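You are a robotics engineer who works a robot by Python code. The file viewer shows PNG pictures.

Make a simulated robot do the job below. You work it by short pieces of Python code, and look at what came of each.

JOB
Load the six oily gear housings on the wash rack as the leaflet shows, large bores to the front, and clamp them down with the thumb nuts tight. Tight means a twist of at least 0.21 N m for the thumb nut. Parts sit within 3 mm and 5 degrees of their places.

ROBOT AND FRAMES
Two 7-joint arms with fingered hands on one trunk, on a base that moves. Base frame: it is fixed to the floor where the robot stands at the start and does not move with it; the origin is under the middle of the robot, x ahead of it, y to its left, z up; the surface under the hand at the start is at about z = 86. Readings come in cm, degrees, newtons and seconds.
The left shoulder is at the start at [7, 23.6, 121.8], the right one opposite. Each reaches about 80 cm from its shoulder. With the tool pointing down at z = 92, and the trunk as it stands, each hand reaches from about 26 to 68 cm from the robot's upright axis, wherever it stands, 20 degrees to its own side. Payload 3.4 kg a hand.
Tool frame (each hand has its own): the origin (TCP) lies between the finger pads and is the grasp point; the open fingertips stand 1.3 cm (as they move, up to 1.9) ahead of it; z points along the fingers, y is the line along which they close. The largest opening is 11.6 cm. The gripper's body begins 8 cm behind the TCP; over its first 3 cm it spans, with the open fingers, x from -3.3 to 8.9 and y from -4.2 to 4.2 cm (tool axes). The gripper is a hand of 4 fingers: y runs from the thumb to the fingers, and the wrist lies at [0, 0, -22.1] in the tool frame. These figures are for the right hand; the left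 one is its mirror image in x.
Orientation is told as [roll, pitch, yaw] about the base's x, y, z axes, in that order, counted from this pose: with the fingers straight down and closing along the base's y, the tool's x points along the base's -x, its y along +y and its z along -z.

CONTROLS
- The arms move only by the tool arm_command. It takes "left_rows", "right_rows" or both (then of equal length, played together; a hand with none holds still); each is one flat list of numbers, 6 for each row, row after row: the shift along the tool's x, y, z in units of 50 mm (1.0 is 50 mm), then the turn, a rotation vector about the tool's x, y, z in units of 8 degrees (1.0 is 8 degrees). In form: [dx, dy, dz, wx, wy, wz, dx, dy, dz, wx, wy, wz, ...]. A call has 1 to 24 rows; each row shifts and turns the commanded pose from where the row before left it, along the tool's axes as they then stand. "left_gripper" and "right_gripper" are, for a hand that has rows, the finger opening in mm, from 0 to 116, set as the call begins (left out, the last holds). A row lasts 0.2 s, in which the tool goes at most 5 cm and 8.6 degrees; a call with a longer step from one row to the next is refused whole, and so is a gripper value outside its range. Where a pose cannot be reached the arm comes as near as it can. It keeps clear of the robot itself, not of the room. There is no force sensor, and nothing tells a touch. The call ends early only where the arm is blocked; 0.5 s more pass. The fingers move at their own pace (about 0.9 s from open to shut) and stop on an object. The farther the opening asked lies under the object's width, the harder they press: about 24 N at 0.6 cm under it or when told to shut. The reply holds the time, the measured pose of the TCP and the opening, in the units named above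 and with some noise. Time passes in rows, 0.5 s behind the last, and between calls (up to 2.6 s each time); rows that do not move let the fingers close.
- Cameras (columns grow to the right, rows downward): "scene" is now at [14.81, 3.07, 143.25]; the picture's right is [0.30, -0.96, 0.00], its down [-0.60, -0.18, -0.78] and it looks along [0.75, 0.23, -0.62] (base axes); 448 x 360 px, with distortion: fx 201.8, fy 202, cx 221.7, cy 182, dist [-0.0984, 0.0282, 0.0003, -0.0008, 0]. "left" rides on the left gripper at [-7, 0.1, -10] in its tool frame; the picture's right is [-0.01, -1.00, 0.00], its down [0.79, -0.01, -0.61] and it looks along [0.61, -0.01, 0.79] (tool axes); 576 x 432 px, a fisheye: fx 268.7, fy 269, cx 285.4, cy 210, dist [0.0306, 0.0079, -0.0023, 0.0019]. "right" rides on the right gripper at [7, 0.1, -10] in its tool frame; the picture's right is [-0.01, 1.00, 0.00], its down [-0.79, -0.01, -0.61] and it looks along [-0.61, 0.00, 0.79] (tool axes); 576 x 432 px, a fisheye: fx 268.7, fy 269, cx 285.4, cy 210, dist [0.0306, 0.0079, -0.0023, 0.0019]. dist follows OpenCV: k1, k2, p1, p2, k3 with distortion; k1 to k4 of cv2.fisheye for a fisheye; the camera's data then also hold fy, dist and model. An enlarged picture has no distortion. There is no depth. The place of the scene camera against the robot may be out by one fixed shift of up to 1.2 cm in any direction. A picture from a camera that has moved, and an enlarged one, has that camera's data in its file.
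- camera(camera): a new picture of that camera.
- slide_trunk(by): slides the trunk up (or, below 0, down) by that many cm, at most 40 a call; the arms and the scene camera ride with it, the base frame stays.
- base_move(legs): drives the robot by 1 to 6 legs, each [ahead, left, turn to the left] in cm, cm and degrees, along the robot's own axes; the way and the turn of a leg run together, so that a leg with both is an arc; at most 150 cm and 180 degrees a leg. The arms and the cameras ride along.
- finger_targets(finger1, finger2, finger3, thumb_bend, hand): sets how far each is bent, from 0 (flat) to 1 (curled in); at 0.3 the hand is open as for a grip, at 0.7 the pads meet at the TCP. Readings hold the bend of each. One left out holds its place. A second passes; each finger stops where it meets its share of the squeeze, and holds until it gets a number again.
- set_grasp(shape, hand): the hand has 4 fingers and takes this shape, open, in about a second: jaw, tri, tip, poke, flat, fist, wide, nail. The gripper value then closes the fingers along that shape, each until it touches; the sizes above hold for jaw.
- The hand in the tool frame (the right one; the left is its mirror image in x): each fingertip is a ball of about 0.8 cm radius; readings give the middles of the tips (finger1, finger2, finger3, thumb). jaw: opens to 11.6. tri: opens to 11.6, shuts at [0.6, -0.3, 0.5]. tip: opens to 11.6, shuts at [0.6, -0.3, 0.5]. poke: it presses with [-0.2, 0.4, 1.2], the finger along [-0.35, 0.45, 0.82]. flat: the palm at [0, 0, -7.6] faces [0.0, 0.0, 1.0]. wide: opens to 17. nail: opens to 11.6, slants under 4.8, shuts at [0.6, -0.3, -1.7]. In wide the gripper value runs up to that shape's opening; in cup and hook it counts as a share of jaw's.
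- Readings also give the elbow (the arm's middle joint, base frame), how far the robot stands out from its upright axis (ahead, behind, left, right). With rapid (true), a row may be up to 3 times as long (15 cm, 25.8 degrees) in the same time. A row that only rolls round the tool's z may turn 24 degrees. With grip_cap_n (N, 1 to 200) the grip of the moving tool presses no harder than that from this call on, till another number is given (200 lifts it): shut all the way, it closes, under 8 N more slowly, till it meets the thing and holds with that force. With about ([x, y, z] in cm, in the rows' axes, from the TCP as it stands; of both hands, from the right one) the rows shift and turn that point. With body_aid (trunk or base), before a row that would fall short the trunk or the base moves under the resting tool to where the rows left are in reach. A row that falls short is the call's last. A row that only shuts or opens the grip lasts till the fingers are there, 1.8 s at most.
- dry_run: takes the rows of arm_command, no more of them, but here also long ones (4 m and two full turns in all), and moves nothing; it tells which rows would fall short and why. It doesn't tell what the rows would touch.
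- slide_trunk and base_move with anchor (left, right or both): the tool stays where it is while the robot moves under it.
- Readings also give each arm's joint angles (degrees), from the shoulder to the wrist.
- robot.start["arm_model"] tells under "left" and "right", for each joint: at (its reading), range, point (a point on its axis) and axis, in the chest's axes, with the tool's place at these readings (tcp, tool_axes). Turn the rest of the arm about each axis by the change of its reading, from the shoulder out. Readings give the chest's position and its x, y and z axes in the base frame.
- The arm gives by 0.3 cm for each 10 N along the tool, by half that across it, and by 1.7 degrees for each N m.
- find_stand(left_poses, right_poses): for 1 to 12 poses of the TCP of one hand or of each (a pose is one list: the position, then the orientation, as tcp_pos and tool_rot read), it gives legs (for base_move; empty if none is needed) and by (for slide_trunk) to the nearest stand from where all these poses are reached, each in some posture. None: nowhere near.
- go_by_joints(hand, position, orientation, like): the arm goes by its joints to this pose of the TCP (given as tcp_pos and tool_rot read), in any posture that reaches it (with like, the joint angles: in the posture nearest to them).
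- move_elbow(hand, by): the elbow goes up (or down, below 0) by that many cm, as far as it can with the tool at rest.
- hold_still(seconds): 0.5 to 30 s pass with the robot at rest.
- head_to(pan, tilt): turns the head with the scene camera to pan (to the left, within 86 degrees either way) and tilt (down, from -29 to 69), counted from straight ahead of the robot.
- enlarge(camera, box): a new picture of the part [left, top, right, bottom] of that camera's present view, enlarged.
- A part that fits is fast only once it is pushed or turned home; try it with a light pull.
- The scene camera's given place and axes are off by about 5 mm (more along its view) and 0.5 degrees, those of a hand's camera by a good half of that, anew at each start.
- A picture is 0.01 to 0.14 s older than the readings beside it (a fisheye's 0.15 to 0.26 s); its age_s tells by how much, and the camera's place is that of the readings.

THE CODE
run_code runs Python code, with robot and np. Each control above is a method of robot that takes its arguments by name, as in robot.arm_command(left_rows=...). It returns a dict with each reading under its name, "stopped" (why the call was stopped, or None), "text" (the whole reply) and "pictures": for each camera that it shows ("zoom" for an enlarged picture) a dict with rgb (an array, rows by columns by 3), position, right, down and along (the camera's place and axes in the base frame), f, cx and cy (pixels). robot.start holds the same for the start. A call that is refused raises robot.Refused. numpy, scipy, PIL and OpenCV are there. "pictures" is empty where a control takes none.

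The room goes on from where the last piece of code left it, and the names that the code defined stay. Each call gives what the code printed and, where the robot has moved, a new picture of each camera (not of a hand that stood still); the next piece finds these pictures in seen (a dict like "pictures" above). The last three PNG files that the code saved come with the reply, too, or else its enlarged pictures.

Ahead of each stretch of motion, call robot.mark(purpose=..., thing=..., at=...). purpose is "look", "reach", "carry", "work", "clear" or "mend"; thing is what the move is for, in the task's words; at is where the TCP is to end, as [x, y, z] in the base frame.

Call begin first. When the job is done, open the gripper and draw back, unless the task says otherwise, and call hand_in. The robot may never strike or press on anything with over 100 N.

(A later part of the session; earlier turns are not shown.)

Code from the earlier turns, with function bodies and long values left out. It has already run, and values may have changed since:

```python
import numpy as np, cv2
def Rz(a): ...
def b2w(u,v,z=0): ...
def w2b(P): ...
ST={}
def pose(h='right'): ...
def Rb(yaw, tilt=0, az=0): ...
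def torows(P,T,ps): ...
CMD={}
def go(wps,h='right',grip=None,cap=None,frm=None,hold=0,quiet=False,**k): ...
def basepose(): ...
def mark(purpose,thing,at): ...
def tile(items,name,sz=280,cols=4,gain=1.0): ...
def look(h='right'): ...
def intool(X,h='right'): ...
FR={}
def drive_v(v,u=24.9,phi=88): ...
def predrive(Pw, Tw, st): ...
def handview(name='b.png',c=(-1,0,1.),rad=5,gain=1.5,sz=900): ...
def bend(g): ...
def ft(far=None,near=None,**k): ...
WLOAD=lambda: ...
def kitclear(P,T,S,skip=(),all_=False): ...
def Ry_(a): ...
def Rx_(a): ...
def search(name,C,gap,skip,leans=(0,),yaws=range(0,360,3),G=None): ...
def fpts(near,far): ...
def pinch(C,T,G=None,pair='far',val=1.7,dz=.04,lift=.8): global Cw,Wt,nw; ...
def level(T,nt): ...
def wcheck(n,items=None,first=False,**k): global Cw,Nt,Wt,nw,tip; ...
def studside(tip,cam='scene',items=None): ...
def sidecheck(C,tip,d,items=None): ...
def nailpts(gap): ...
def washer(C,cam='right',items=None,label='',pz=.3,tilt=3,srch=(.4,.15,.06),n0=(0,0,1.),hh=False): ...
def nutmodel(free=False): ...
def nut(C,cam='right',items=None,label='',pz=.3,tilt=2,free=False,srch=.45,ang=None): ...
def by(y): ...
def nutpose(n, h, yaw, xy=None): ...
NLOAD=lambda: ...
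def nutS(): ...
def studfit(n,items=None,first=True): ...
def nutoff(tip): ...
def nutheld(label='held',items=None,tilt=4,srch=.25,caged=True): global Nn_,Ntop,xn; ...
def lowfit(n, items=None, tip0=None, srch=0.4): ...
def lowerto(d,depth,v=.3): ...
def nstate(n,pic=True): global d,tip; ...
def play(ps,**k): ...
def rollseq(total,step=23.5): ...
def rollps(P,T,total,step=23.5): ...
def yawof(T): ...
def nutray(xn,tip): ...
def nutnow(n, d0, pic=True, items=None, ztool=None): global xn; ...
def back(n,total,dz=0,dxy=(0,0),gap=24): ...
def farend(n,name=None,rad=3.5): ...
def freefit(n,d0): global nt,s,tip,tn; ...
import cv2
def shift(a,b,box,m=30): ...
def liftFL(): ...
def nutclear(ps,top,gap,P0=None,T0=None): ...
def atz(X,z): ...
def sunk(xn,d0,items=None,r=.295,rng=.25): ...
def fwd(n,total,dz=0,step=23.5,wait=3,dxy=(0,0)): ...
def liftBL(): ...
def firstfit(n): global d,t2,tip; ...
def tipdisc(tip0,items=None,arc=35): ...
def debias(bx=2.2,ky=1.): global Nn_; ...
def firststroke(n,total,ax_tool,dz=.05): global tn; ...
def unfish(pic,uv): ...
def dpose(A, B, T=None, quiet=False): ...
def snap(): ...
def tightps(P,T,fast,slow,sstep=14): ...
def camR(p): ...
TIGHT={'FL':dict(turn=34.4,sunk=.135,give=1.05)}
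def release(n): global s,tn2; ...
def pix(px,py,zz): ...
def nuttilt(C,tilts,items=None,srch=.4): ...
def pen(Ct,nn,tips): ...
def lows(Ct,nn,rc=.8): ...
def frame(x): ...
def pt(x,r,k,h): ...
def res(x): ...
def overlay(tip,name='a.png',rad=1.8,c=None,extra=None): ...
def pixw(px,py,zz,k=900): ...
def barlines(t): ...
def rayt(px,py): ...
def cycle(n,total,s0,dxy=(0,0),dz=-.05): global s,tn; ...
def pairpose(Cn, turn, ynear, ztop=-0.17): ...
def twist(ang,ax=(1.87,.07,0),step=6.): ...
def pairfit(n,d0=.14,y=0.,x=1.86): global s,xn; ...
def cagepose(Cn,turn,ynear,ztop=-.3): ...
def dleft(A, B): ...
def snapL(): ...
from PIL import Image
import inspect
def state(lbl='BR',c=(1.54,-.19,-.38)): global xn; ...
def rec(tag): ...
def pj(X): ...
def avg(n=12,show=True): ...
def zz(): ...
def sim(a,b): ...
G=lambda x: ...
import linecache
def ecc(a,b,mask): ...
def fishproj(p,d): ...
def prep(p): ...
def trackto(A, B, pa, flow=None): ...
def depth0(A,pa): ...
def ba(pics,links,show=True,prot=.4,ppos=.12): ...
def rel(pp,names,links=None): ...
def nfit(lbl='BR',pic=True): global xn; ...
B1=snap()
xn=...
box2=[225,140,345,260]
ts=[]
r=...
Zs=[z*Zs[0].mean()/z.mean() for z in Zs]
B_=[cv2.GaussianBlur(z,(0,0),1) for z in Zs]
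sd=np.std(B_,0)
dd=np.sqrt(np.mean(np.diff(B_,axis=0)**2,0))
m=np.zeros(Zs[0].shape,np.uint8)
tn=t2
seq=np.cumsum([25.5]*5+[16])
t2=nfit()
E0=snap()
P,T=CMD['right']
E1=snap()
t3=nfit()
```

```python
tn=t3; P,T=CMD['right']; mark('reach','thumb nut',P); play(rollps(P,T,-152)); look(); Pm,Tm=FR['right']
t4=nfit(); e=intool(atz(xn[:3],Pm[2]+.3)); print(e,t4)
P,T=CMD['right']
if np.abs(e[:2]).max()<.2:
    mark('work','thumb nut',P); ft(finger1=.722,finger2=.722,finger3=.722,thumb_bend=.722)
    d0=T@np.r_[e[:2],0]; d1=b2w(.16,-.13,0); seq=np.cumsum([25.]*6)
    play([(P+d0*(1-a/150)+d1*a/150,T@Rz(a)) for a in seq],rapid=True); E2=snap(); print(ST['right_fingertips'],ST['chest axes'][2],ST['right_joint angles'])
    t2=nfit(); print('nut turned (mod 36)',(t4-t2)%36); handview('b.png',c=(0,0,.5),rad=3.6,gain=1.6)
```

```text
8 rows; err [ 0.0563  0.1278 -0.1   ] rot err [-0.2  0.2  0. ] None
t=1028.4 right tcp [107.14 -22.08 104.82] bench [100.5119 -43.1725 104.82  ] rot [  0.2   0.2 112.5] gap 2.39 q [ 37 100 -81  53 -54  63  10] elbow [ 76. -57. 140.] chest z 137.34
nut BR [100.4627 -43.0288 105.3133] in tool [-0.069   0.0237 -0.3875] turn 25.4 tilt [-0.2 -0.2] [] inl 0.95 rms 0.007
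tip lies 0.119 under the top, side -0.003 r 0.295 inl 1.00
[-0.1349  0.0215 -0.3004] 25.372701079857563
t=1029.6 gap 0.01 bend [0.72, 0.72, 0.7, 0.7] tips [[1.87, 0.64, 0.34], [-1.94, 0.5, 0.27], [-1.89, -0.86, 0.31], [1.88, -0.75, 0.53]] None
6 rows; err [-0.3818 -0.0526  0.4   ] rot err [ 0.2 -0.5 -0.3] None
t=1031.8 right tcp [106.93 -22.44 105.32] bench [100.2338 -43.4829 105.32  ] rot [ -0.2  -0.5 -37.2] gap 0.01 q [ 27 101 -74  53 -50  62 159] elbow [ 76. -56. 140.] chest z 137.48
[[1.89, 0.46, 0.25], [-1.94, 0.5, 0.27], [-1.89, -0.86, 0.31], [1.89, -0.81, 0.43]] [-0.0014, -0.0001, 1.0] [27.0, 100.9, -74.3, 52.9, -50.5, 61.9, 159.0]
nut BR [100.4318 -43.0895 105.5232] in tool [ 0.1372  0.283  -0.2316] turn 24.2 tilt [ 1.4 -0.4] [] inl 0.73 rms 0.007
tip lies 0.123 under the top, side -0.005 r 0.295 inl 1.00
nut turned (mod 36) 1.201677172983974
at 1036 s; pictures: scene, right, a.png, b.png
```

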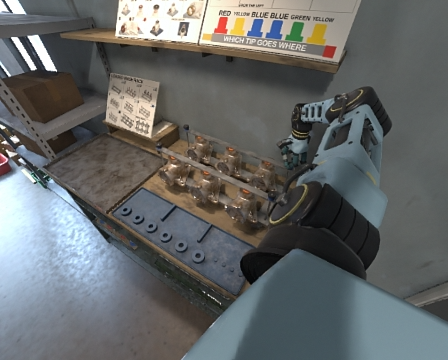

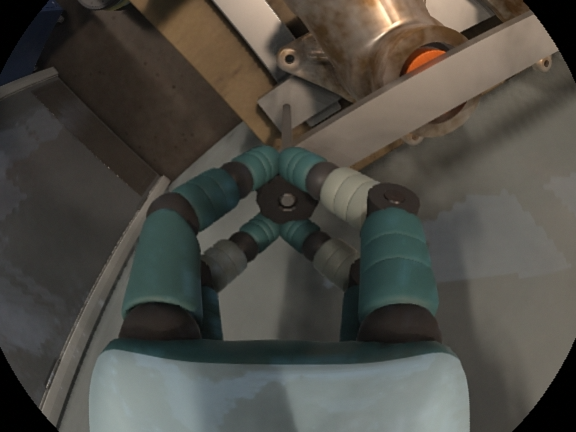

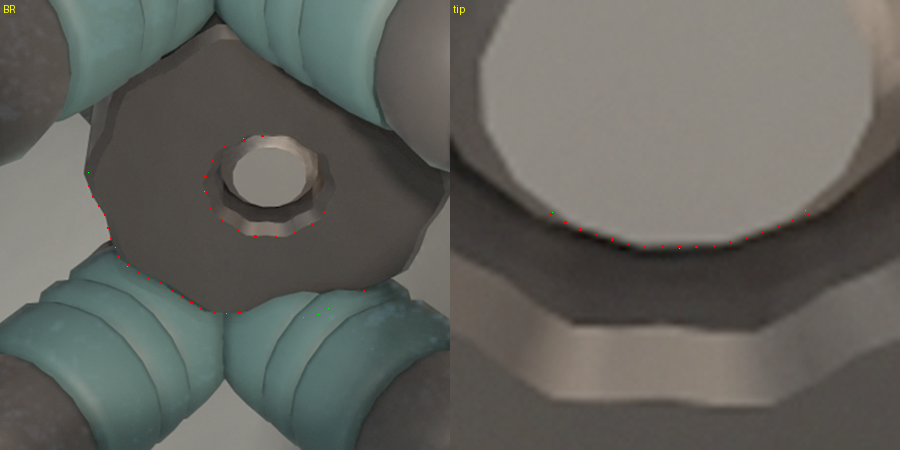

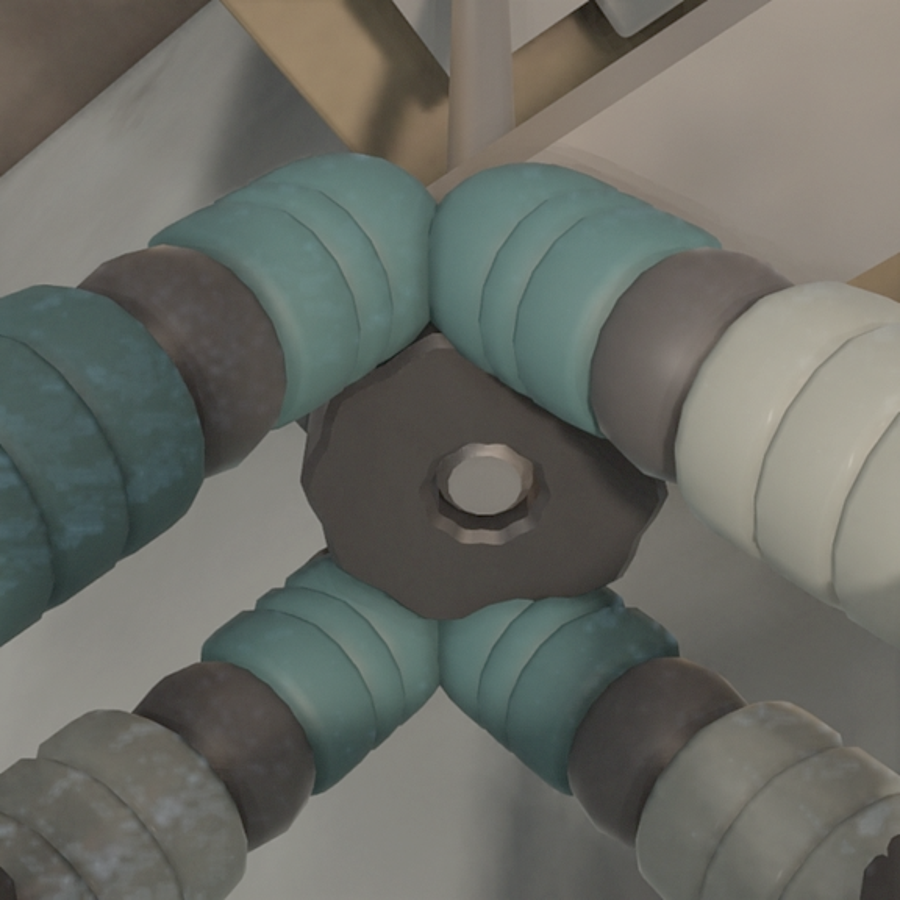

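```python
E2=snap(); La=snapL(); P,T=CMD['right']; mark('clear','thumb nut',P); play([(P,T)]*2,right_gripper=24); E3=snap(); Lb=snapL()
_=rel([E2,E3,E1,E0],['loaded','open','earlier open','earlier loaded']); dleft(La,Lb)
t3=nfit(); print(intool(atz(xn[:3],105.25))); TIGHT['BR']=dict(turn=t3)
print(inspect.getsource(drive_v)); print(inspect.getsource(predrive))
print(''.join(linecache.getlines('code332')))
```

```text
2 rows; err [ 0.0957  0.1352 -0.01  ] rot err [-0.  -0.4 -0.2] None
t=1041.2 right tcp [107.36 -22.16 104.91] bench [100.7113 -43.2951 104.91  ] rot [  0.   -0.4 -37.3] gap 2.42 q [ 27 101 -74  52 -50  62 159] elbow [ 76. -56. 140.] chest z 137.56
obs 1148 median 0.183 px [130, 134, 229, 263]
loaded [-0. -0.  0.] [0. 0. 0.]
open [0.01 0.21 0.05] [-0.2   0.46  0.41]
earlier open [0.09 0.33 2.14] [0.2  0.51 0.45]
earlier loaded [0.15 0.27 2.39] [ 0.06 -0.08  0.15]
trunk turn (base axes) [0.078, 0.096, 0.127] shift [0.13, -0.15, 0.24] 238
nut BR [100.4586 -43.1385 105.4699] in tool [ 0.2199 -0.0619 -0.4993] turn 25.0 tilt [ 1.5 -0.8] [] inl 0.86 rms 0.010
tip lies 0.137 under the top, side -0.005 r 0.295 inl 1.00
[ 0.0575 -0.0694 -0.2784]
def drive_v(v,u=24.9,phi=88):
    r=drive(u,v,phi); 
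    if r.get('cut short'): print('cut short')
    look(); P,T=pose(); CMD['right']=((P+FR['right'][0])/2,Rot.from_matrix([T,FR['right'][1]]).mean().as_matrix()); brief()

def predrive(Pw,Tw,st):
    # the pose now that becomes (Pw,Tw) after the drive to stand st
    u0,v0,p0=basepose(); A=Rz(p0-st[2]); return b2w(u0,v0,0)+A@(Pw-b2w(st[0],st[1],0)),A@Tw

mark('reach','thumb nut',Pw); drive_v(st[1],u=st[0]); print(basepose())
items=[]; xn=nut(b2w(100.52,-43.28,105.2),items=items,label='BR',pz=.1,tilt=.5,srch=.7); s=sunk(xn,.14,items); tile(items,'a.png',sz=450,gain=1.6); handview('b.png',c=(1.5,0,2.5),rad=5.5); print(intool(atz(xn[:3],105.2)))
at 1041 s; pictures: scene, right, a.png
```

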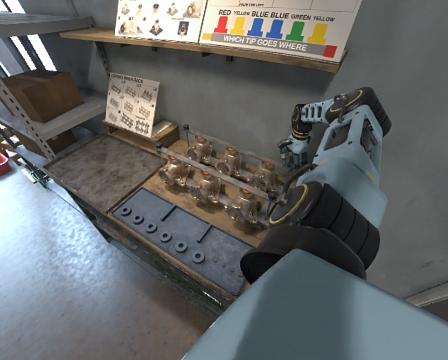

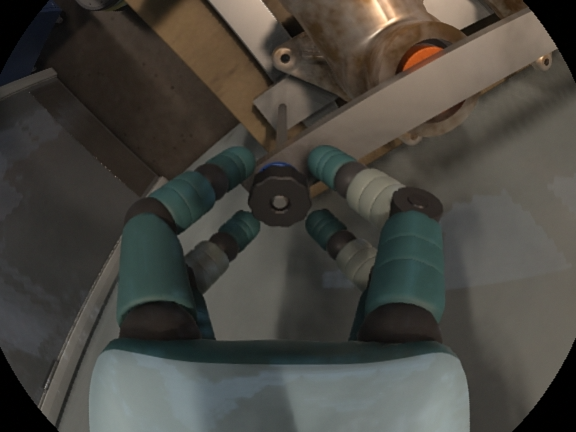

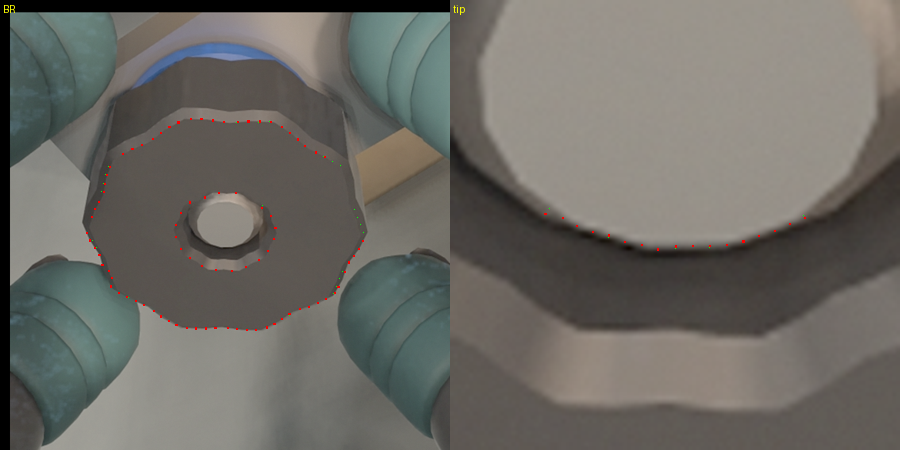

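```python
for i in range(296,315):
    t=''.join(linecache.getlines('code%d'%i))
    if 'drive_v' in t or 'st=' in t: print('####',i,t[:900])
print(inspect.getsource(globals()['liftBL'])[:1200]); print(basepose())
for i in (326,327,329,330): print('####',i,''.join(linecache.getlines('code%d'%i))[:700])
```

```text
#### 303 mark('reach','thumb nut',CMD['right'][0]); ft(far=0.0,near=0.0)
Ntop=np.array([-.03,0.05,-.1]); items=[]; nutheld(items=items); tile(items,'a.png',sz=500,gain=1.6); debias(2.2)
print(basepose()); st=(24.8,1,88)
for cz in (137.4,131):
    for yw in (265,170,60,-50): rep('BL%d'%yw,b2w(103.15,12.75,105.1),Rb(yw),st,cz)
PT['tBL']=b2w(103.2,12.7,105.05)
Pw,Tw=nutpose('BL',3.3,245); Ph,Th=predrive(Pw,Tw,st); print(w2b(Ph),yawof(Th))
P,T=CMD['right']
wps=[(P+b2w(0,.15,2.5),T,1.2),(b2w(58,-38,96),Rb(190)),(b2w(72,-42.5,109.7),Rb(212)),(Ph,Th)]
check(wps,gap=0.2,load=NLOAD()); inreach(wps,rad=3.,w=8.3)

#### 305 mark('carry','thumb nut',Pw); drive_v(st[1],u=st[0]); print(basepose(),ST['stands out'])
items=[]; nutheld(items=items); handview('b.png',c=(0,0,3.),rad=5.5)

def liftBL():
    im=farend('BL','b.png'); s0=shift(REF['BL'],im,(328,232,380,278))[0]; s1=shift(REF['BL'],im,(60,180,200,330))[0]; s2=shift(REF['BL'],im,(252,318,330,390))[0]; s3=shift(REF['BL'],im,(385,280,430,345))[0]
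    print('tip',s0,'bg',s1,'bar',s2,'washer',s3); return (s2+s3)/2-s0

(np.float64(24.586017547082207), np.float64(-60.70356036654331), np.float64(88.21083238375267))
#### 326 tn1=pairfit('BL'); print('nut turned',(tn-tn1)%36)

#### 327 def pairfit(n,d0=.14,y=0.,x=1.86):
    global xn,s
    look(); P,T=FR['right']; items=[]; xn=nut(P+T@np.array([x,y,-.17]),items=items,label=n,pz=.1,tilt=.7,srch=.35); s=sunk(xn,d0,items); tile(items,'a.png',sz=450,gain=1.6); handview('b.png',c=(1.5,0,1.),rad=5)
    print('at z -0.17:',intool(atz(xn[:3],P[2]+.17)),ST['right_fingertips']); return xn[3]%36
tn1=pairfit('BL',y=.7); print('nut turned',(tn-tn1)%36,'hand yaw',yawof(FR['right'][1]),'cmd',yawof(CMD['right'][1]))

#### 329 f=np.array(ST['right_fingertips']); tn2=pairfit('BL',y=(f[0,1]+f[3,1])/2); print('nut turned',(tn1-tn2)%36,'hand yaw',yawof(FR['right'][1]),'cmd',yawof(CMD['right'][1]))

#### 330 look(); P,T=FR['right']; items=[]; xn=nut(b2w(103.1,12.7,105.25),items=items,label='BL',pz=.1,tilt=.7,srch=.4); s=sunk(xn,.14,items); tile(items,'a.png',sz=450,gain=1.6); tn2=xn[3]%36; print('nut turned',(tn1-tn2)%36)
at 1041 s; pictures: none, as the robot has not moved
```

```python
st=(24.8,1,88); Pw=b2w(103.13,12.71,108.2); Tw=Rb(125); Ph,Th=predrive(Pw,Tw,st); print(w2b(Ph),yawof(Th))
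P,T=CMD['right']; y0=yawof(T); y1=yawof(Th); n=8
fz=[.2,.5,.8,.95,1,1,1,1]; fx=[0,0,0,.12,.4,.7,.92,1]; fy=np.cumsum([14,22,23,23,23,23,21,14.]); fy/=fy[-1]
ps=[(np.r_[P[:2]+(Ph-P)[:2]*fx[i],P[2]+(Ph[2]-P[2])*fz[i]],Rb(y0+(y1-y0)*fy[i])) for i in range(n)]
c1=nutclear(ps,b2w(100.5,-43.25,105.3),2.4); print(c1,(y1-y0)*np.diff(np.r_[0,fy]).max())
t=robot.dry_run(right_rows=torows(P,T,ps))['text'].split('\n')[0]; print(t)
if 'every row' in t and c1>.2:
    mark('reach','thumb nut',Pw-[0,0,3.2]); r=play(ps,rapid=True)
    if not r.get('stopped') and np.linalg.norm(pose()[0]-Ph)<.6:
        drive_v(st[1],u=st[0]); print(basepose())
        items=[]; xn=nut(b2w(103.13,12.71,105.25),items=items,label='BL',pz=.1,tilt=.4,srch=.8); s=sunk(xn,.13,items); tile(items,'a.png',sz=450,gain=1.6); print(intool(atz(xn[:3],105.25)))
```

```text
[102.8724 -48.7054 108.2   ] 125.21083238375269
0.15055665772874482 22.9591972075234
every row is in reach
at 1041 s; pictures: scene
```

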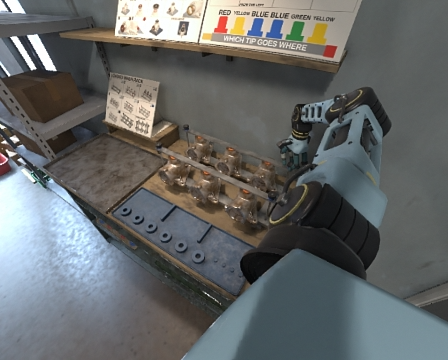

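```python
c1=nutclear(ps,np.r_[P[:2],105.3],2.4); print(c1)
if c1>.2:
    mark('reach','thumb nut',Pw-[0,0,3.2]); r=play(ps,rapid=True)
    if not r.get('stopped') and np.linalg.norm(pose()[0]-Ph)<.6:
        drive_v(st[1],u=st[0]); print(basepose())
        items=[]; xn=nut(b2w(103.13,12.71,105.25),items=items,label='BL',pz=.1,tilt=.4,srch=.8); s=sunk(xn,.13,items); tile(items,'a.png',sz=450,gain=1.6); print(intool(atz(xn[:3],105.25)))
```

```text
0.3296892150533802
8 rows; err [ 0.0453 -0.0039 -0.02  ] rot err [-0.2  -0.    0.11] None
t=1043.3 right tcp [110.61 -27.02 108.18] bench [102.9177 -48.7094 108.18  ] rot [  0.2   0.  125.1] gap 2.43 q [ 42 104 -88  47 -50  68 -12] elbow [ 75. -58. 140.] chest z 137.38
leg [61.7  2.  -0.2] base [24.68  1.78 88.02] odo [24.23, 5.98, 99.5] [24.9376  0.9857  0.    ]
t=1047.2 right tcp [ 98.16  33.77 108.15] bench [102.9455  13.3424 108.15  ] rot [  0.3   0.2 124.7] gap 2.43 q [ 42 104 -88  47 -49  68 -12] elbow [ 76.   4. 140.] chest z 137.25
(np.float64(24.6827152963458), np.float64(1.7832738431147213), np.float64(88.01963204996413))
nut BL [103.1932  12.8818 105.6099] in tool [0.4787 0.1618 2.5999] turn 1.8 tilt [-1.4  2.1] [] inl 0.84 rms 0.010
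tip lies 0.172 under the top, side 0.007 r 0.295 inl 1.00
[0.2857 0.1588 2.9589]
at 1047 s; pictures: scene, right, left, a.png
```

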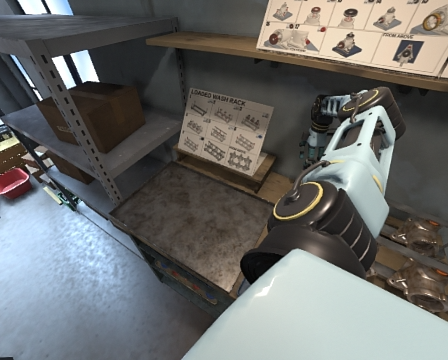

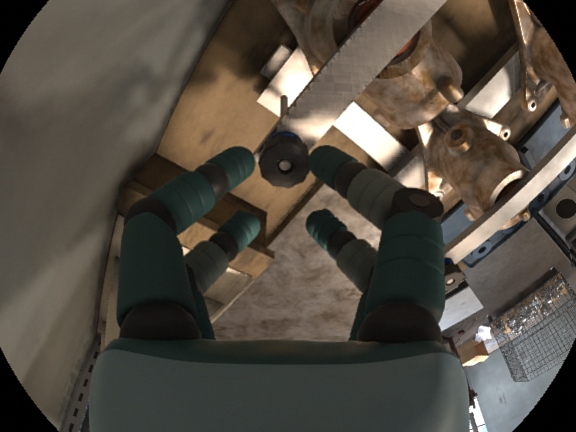

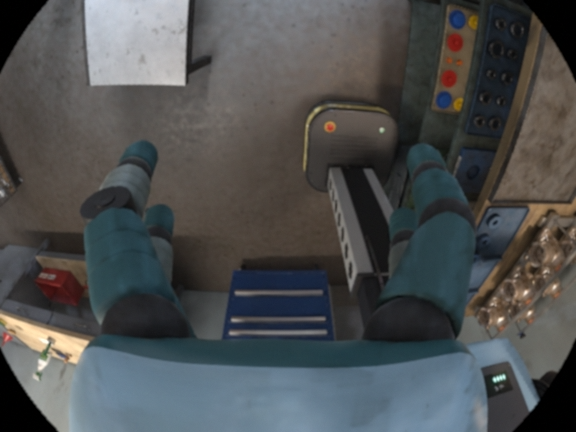

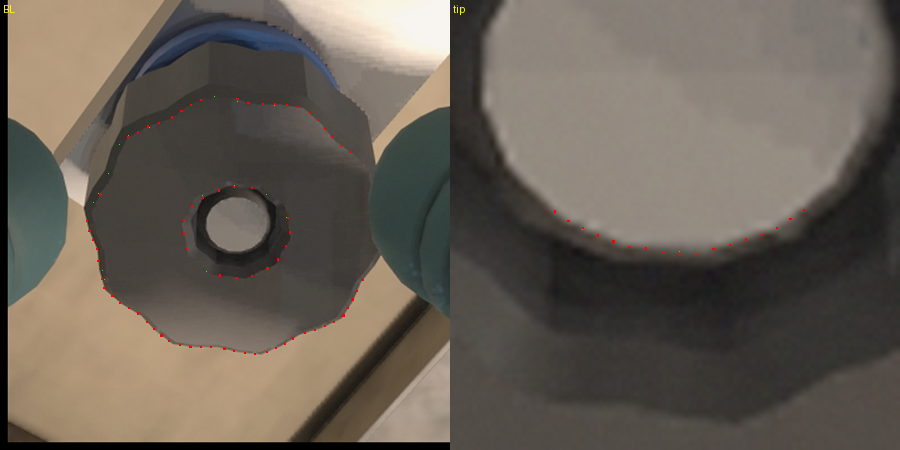

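```python
P,T=CMD['right']; Pg=P+T@np.array([.29,.16,0]); Pg[2]=104.92; Tg=Rb(yawof(T)+20)
mark('reach','thumb nut',Pg); go([(np.r_[Pg[:2],P[2]-1.2],Rb(yawof(T)+9),1.3),(Pg,Tg,1.1)],frm=CMD['right'],w=8.3,rad=.3,ramp=1)
C0=snap(); tn=nfit('BL'); e=intool(atz(xn[:3],FR['right'][0][2]+.3)); print(e)
if np.abs(e[:2]).max()<.16:
    mark('work','thumb nut',Pg); ft(finger1=.715,finger2=.715,finger3=.715,thumb_bend=.715); C1=snap(); q1=list(ST['right_joint angles'])
    P,T=CMD['right']; play([(P,T@Rz(8))]); C2=snap(); print(q1,ST['right_joint angles'],ST['right_fingertips'])
    t2=nfit('BL'); print('nut turned',(tn-t2+18)%36-18); C3=snap()
    _=rel([C0,C1,C2,C3],['open','closed','8 deg','later'])
```

```text
4 rows; err [-0.0293 -0.1856 -0.03  ]
t=1048.4 right tcp [ 98.28  33.3  104.89] bench [102.9686  12.8579 104.89  ] rot [  0.1   0.1 144.6] gap 2.43 q [ 44 100 -95  44 -45  64 -34] elbow [ 76.   5. 139.] chest z 137.38
nut BL [103.0229  12.817  105.1337] in tool [ 0.2027  0.181  -0.2932] turn 2.5 tilt [-0.2  0.3] [] inl 0.85 rms 0.009
tip lies 0.150 under the top, side -0.006 r 0.295 inl 1.00
[ 0.2074  0.1811 -0.2997]
at 1048 s; pictures: scene, right, a.png
```

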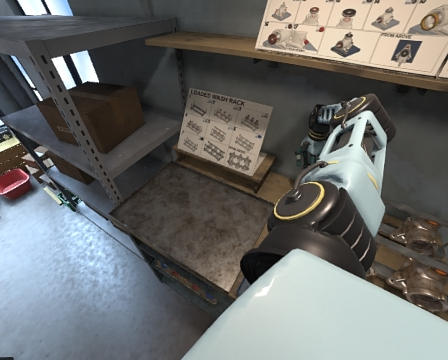

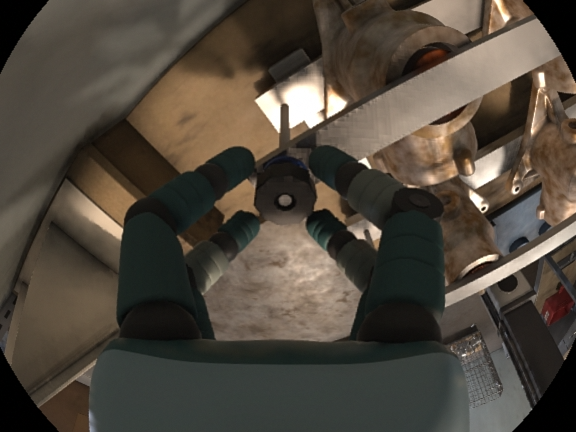

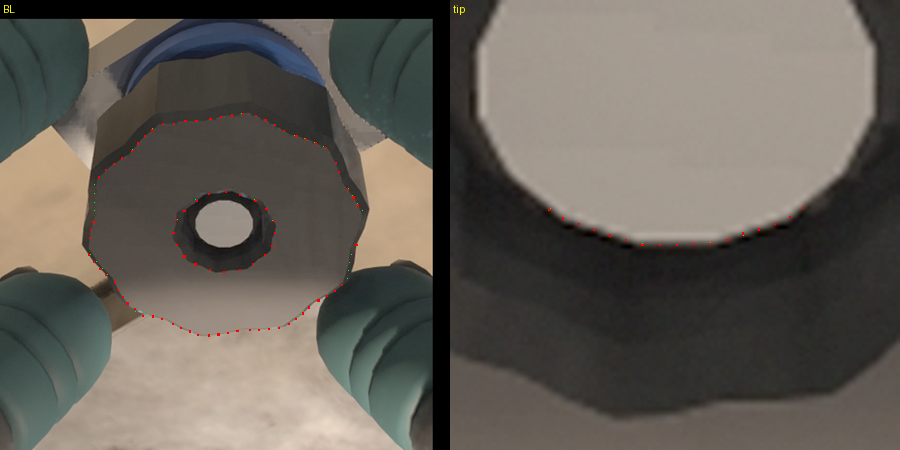

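```python
P,T=CMD['right']; Pg=P+T@np.array([.19,.17,0]); mark('reach','thumb nut',Pg); play([(Pg,T)]); C0=snap()
mark('work','thumb nut',Pg); ft(finger1=.715,finger2=.715,finger3=.715,thumb_bend=.715); C1=snap(); q1=list(ST['right_joint angles'])
P,T=CMD['right']; play([(P,T@Rz(8))]); C2=snap(); print(q1,ST['right_joint angles'],ST['right_fingertips'])
t2=nfit('BL'); print('nut turned',(tn-t2+18)%36-18); C3=snap()
_=rel([C0,C1,C2,C3],['open','closed','8 deg','later'])
```

```text
1 rows; err [-0.1061 -0.0432  0.01  ] rot err [-0.    0.1   0.15] None
t=1049.0 right tcp [ 98.32  33.19 104.93] bench [102.9856  12.7421 104.93  ] rot [  0.    0.1 144.6] gap 2.43 q [ 44 100 -95  44 -44  64 -35] elbow [ 76.   5. 139.] chest z 137.38
t=1050.0 gap 0.01 bend [0.71, 0.7, 0.71, 0.7] tips [[1.92, 0.65, 0.32], [-1.83, 0.74, 0.36], [-1.92, -0.83, 0.41], [1.92, -0.79, 0.45]] None
1 rows; err [-0.0558 -0.1965  0.17  ] rot err [ 0.2  -0.3  -0.35] None
t=1051.9 right tcp [ 98.4   33.05 105.09] bench [103.0358  12.5889 105.09  ] rot [ -0.2  -0.3 137.1] gap 0.01 q [ 43 100 -95  44 -43  64 -28] elbow [ 76.   5. 139.] chest z 137.29
[44.0, 100.5, -95.1, 43.8, -44.3, 64.0, -35.0] [43.2, 100.4, -94.9, 43.7, -43.3, 63.9, -27.7] [[1.92, 0.65, 0.32], [-1.88, 0.67, 0.41], [-1.92, -0.83, 0.41], [1.92, -0.79, 0.45]]
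nut BL [103.1801  12.525  105.5513] in tool [ 0.1624 -0.0406 -0.4302] turn 25.2 tilt [-1.6  1.9] [] inl 0.91 rms 0.008
tip lies 0.138 under the top, side -0.010 r 0.295 inl 1.00
nut turned 13.35385029930773
obs 479 median 0.159 px [100, 101, 55, 60]
open [ 0. -0. -0.] [0. 0. 0.]
closed [ 0.13  0.13 -0.17] [ 0.12  0.19 -0.2 ]
8 deg [ 0.38 -0.24  7.61] [ 0.07  0.35 -0.17]
later [ 0.4  -0.27  7.6 ] [ 0.07  0.34 -0.16]
at 1056 s; pictures: scene, right, a.png
```

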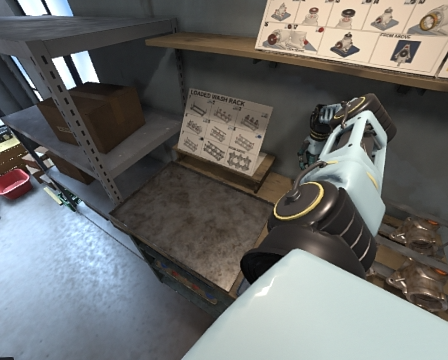

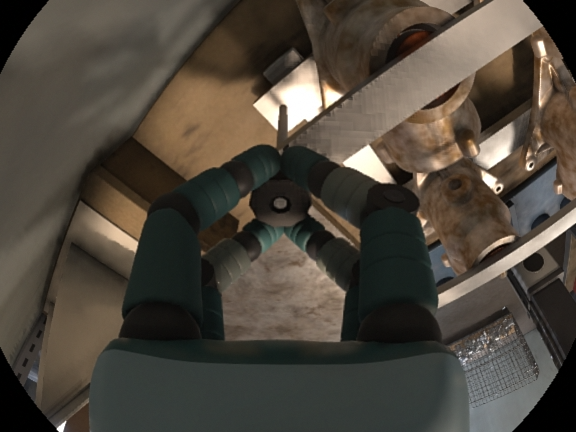

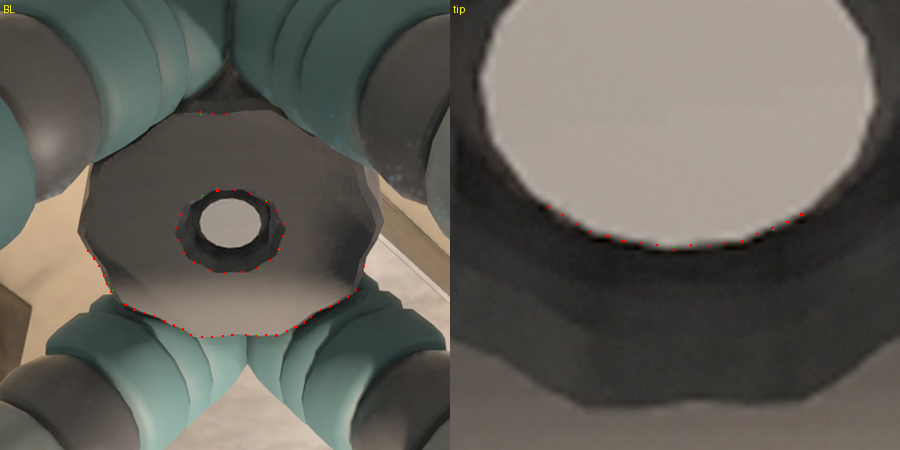

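```python
tn=t2; P,T=CMD['right']; mark('work','thumb nut',P); play([(P,T@Rz(8))]); C4=snap(); print(ST['right_joint angles'],ST['right_fingertips'],ST['chest axes'])
t2=nfit('BL'); print('nut turned',(tn-t2+18)%36-18); C5=snap()
_=rel([C0,C1,C3,C4,C5],['open','closed','8','16','16 later'],{0:[1,2,3],1:[0,2,3],2:[0,1,3,4],3:[0,1,2,4]})
```

```text
1 rows; err [-0.0691 -0.1121  0.21  ] rot err [ 0.3  -0.2  -0.25] None
t=1057.4 right tcp [ 98.37  33.13 105.13] bench [103.0225  12.6733 105.13  ] rot [ -0.3  -0.2 129. ] gap 0.01 q [ 42 101 -94  44 -43  64 -20] elbow [ 75.   5. 139.] chest z 137.34
[42.2, 100.6, -94.1, 43.9, -43.0, 63.8, -19.7] [[1.92, 0.65, 0.32], [-1.88, 0.67, 0.41], [-1.92, -0.83, 0.41], [1.92, -0.79, 0.45]] [[-0.1671, 0.9859, -0.0009], [-0.9859, -0.1671, 0.0004], [0.0002, 0.001, 1.0]]
nut BL [103.0347  12.6573 105.412 ] in tool [ 0.0819 -0.0615 -0.2306] turn 15.7 tilt [-1.7  0.5] [] inl 0.91 rms 0.009
tip lies 0.144 under the top, side -0.008 r 0.295 inl 1.00
nut turned 9.45883869546654
obs 820 median 0.139 px [120, 139, 81, 36, 212]
open [ 0. -0. -0.] [0. 0. 0.]
closed [ 0.12  0.13 -0.18] [ 0.12  0.19 -0.21]
8 [ 0.37 -0.24  7.6 ] [ 0.06  0.34 -0.16]
16 [ 0.42 -0.14 15.57] [-0.04  0.53 -0.27]
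16 later [ 0.41 -0.13 15.51] [-0.04  0.51 -0.26]
at 1061 s; pictures: scene, right, a.png
```

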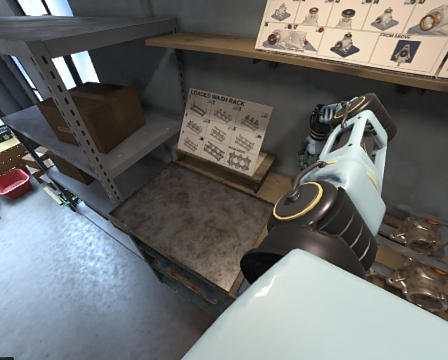

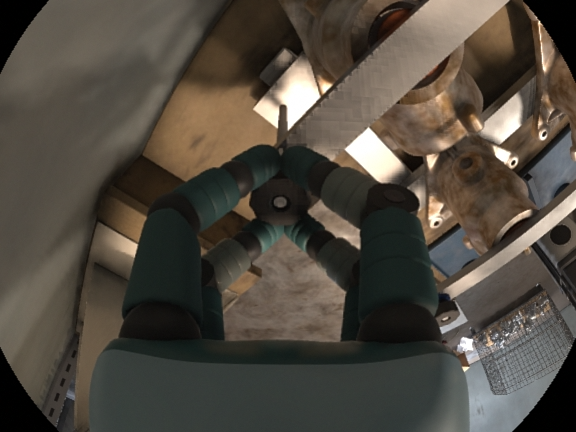

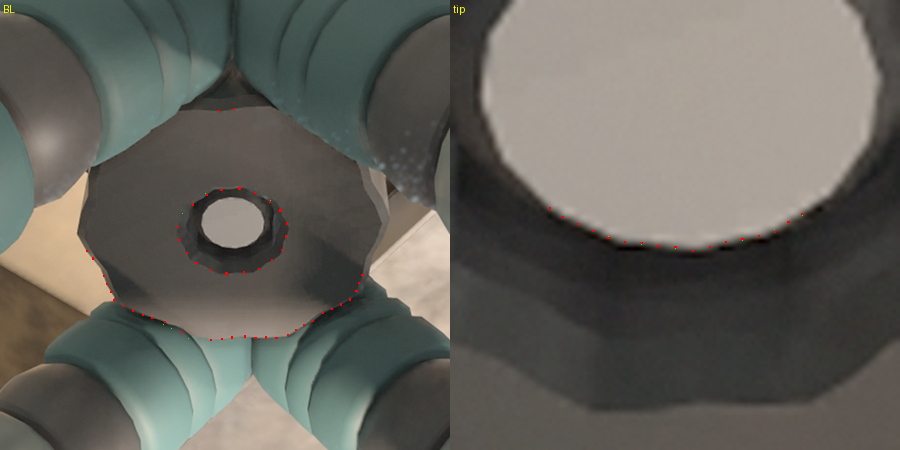

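```python
tn=t2; P,T=CMD['right']; mark('work','thumb nut',P); play([(P,T@Rz(8)),(P,T@Rz(16))]); C6=snap(); print(ST['right_joint angles'],ST['right_fingertips'],ST['chest axes'])
t2=nfit('BL'); print('nut turned',(tn-t2)%36); C7=snap()
_=rel([C5,C6,C7,C3],['16','32','32 later','8'],{0:[1,2,3],1:[0,2,3],3:[0,1]})
```

```text
2 rows; err [-0.0651 -0.0925  0.22  ] rot err [ 0.3  -0.2  -0.35] None
t=1063.0 right tcp [ 98.37  33.15 105.14] bench [103.0266  12.6929 105.14  ] rot [ -0.3  -0.2 113.1] gap 0.01 q [ 40 101 -93  44 -42  63  -4] elbow [ 76.   5. 139.] chest z 137.37
[40.2, 100.6, -93.0, 44.0, -42.2, 63.4, -3.8] [[1.92, 0.65, 0.32], [-1.88, 0.67, 0.41], [-1.92, -0.83, 0.41], [1.92, -0.79, 0.45]] [[-0.1672, 0.9859, -0.0011], [-0.9859, -0.1672, 0.0], [-0.0002, 0.0011, 1.0]]
nut BL [103.0909  12.7105 105.4378] in tool [ 0.0893 -0.0303 -0.2956] turn 6.4 tilt [0.4 2.1] [] inl 0.74 rms 0.008
tip lies 0.134 under the top, side -0.002 r 0.295 inl 1.00
nut turned 9.376805655022457
obs 359 median 0.094 px [35, 10, 243, 25]
16 [-0.  0. -0.] [0. 0. 0.]
32 [-0.31  0.15 15.71] [-0.17  0.11  0.05]
32 later [-0.34  0.15 15.65] [-0.16  0.1   0.06]
8 [-0.14 -0.23 -7.92] [ 0.06 -0.2   0.16]
at 1067 s; pictures: scene, right, a.png
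```

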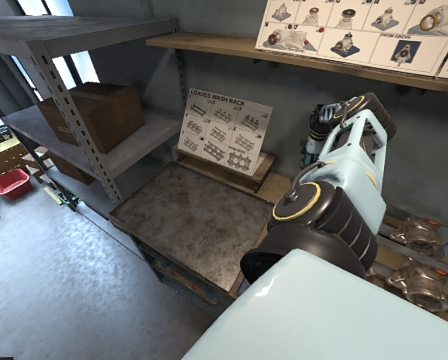

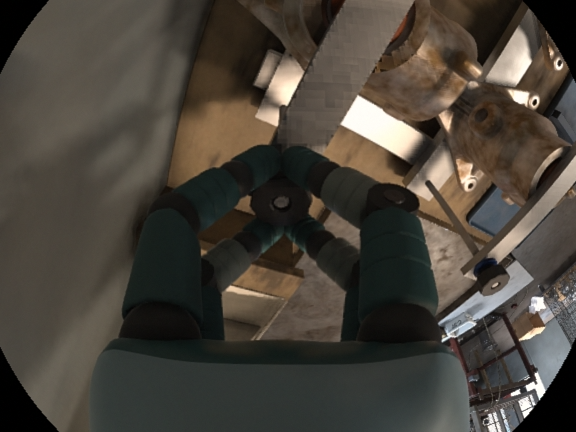

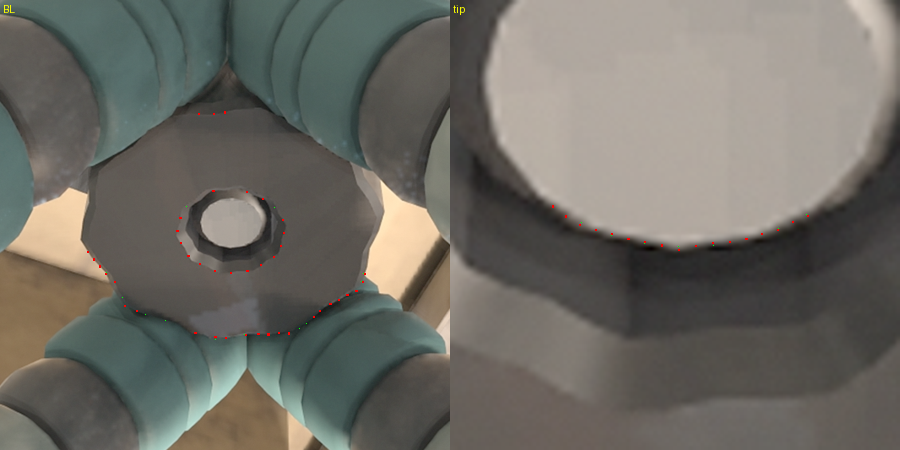

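```python
qa=list(ST['right_joint angles']); La=snapL(); C7=snap()
P,T=CMD['right']; mark('clear','thumb nut',P); play([(P,T)]*2,right_gripper=24); C8=snap(); Lb=snapL(); print(qa,ST['right_joint angles'],ST['chest axes'])
_=rel([C7,C8,C5],['loaded','released','16']); dpose(C7,C8); dleft(La,Lb)
t3=nfit('BL'); print(intool(atz(xn[:3],FR['right'][0][2]+.3)))
```

```text
2 rows; err [0.0336 0.0404 0.02  ] rot err [ 0.2  -0.3  -0.05] None
t=1072.4 right tcp [ 98.44  33.3  104.94] bench [103.1253  12.8257 104.94  ] rot [ -0.2  -0.3 112.8] gap 2.31 q [ 40 100 -93  44 -42  63  -4] elbow [ 76.   5. 139.] chest z 137.39
[40.2, 100.6, -93.0, 44.0, -42.2, 63.4, -3.8] [40.2, 100.5, -93.2, 44.0, -42.0, 63.2, -3.5] [[-0.1671, 0.9859, -0.0015], [-0.9859, -0.1671, 0.0009], [0.0006, 0.0016, 1.0]]
obs 303 median 0.115 px [109, 104, 21]
loaded [0. 0. 0.] [0. 0. 0.]
released [-0.37 -0.05  0.28] [ 0.03 -0.16  0.37]
16 [ -0.12  -0.19 -15.64] [ 0.14 -0.26  0.11]
turn (deg, tool) [-0.128, 0.002, 0.298] shift (cm, tool) [0.05, -0.179, 0.277] n 218 med 0.18 px
trunk turn (base axes) [0.023, 0.035, 0.03] shift [0.09, -0.12, 0.05] 268
nut BL [103.0687  12.7957 105.3355] in tool [-0.0539  0.0609 -0.3563] turn 3.8 tilt [0.2 0.9] [] inl 0.89 rms 0.009
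tip lies 0.129 under the top, side -0.003 r 0.295 inl 1.00
[-0.0963  0.0597 -0.2998]
at 1072 s; pictures: scene, right, a.png
```

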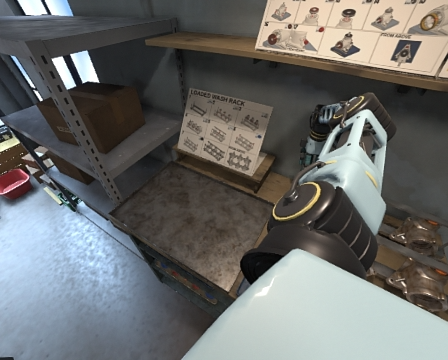

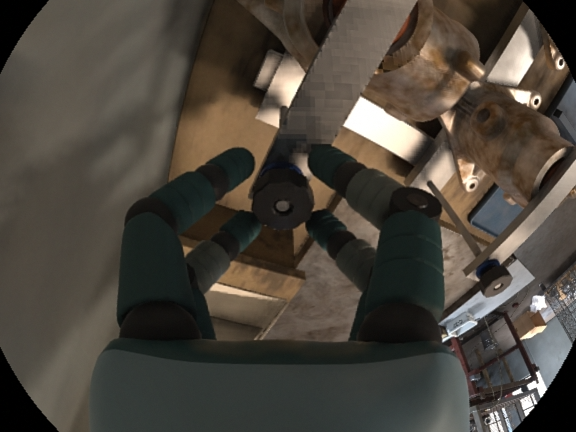

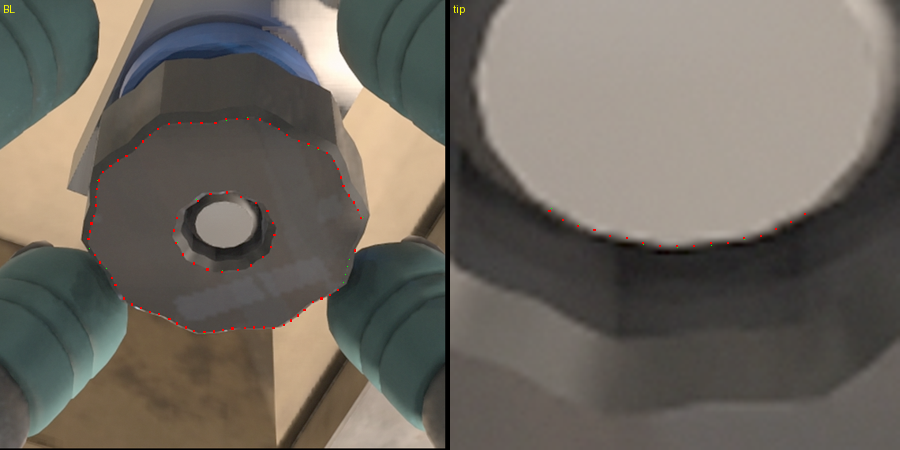

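```python
tn=t3; P,T=CMD['right']; mark('work','thumb nut',P); ft(finger1=.72,finger2=.72,finger3=.72,thumb_bend=.72)
d0=T@np.array([-.05,.05,0]); seq=np.cumsum([25.4]*3)
play([(P+d0,T@Rz(a)) for a in seq],rapid=True); print(ST['right_fingertips'],ST['chest axes'][2],ST['right_joint angles'])
t2=nfit('BL'); print('nut turned (mod 36)',(tn-t2)%36); handview('b.png',c=(0,0,.5),rad=3.6,gain=1.6)
```

```text
t=1073.6 gap 0.0 bend [0.72, 0.71, 0.72, 0.71] tips [[1.82, 0.45, 0.28], [-1.92, 0.81, 0.31], [-1.86, -0.54, 0.28], [1.99, -0.78, 0.41]] None
3 rows; err [-0.1724  0.2327  0.45  ] rot err [-0.   -0.3  -0.35] None
t=1075.2 right tcp [ 98.13  33.46 105.37] bench [102.8538  13.0448 105.37  ] rot [ 0.  -0.3 36.9] gap 0.0 q [ 31 101 -87  45 -38  62  72] elbow [ 75.   5. 140.] chest z 137.22
[[1.84, 0.82, 0.36], [-1.92, 0.82, 0.37], [-1.86, -0.54, 0.28], [1.9, -0.62, 0.41]] [-0.0011, 0.0029, 1.0] [30.7, 100.9, -87.2, 44.6, -38.2, 62.4, 71.7]
nut BL [102.961   12.6116 105.5554] in tool [ 0.2098 -0.3787 -0.2076] turn 3.7 tilt [ 3.2 -0.3] [] inl 0.60 rms 0.009
tip lies 0.143 under the top, side 0.005 r 0.295 inl 1.00
nut turned (mod 36) 0.14855981510851857
at 1078 s; pictures: scene, right, a.png, b.png
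```

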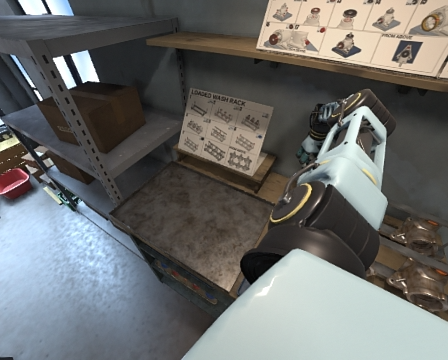

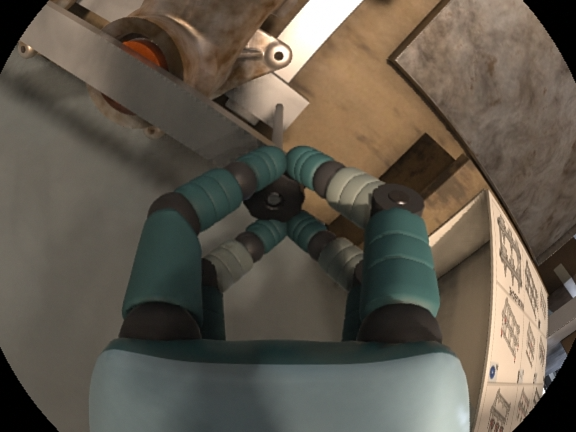

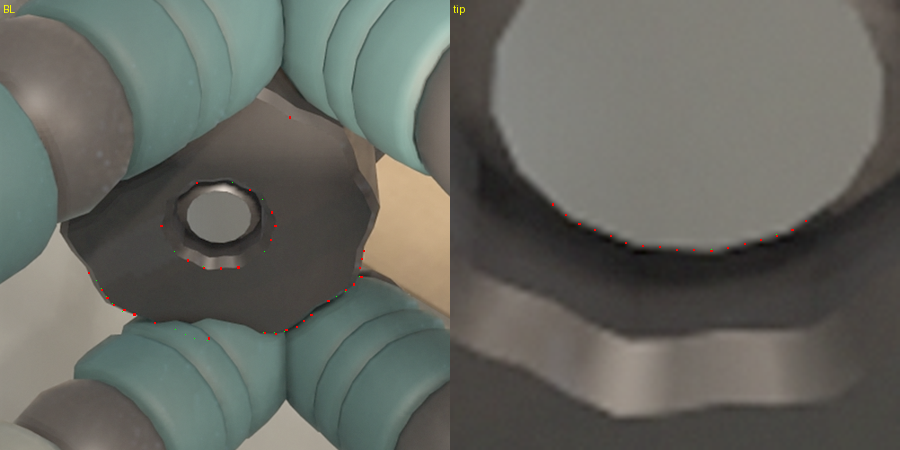

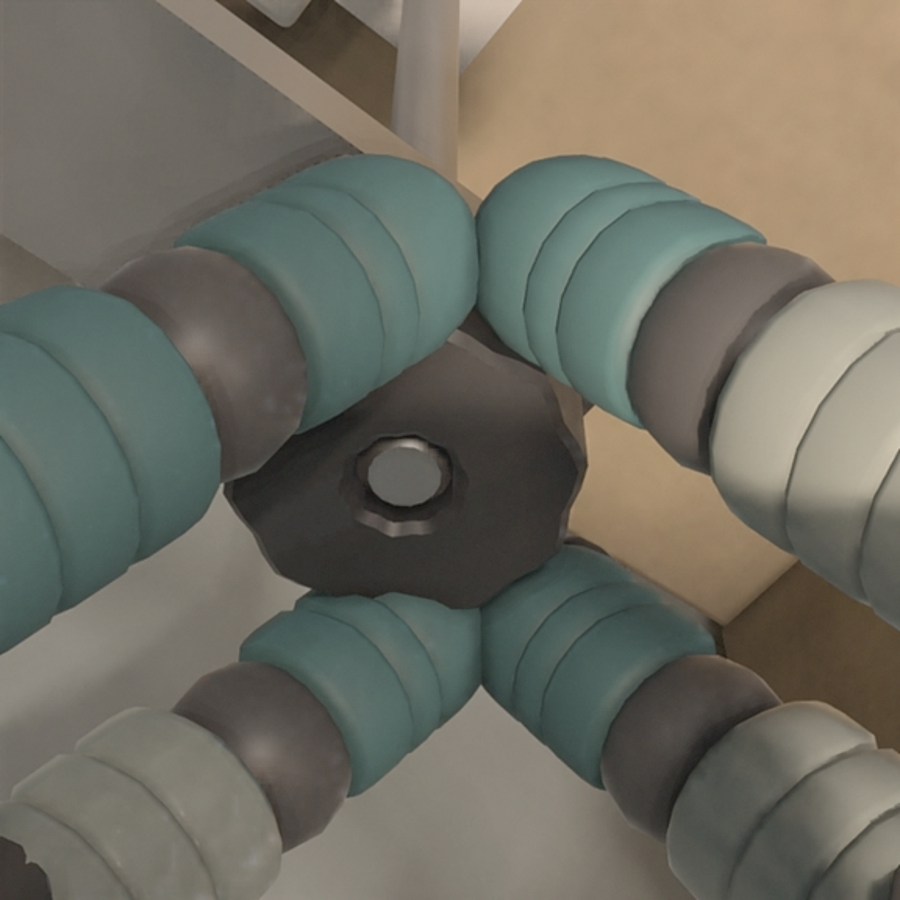

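```python
F1_=snap(); P,T=CMD['right']; mark('mend','thumb nut',P); play([(P,T)]*2,right_gripper=24); F2_=snap()
_=rel([F1_,F2_,C8],['loaded','released','C8'],{0:[1],1:[0]})
t3=nfit('BL'); e=intool(atz(xn[:3],FR['right'][0][2]+.3)); print(e,w2b(FR['right'][0])); handview('b.png',c=(0,0,1.),rad=3.,gain=1.8)
```

```text
2 rows; err [-0.0605 -0.117   0.08  ] rot err [ 0.1  -0.2  -0.05] None
t=1083.5 right tcp [ 98.31  33.14 105.  ] bench [102.9658  12.6952 105.    ] rot [-0.1 -0.2 36.6] gap 2.26 q [ 31 101 -88  44 -38  62  72] elbow [ 76.   5. 139.] chest z 137.38
obs 423 median 0.118 px [162, 156, 0]
loaded [-0. -0. -0.] [0. 0. 0.]
released [-0.06  0.13  0.19] [ 0.23 -0.48  0.49]
C8 [ -0.3   -0.06 -75.9 ] [ 0.06 -0.43  0.44]
nut BL [103.0021  12.7296 105.6235] in tool [ 0.0605  0.0029 -0.6243] turn 35.4 tilt [2.9 1.1] [] inl 0.70 rms 0.008
tip lies 0.142 under the top, side 0.008 r 0.295 inl 1.00
[-0.1873 -0.006  -0.299 ] [103.0554  12.7651 104.9995]
at 1084 s; pictures: scene, right, a.png, b.png
```

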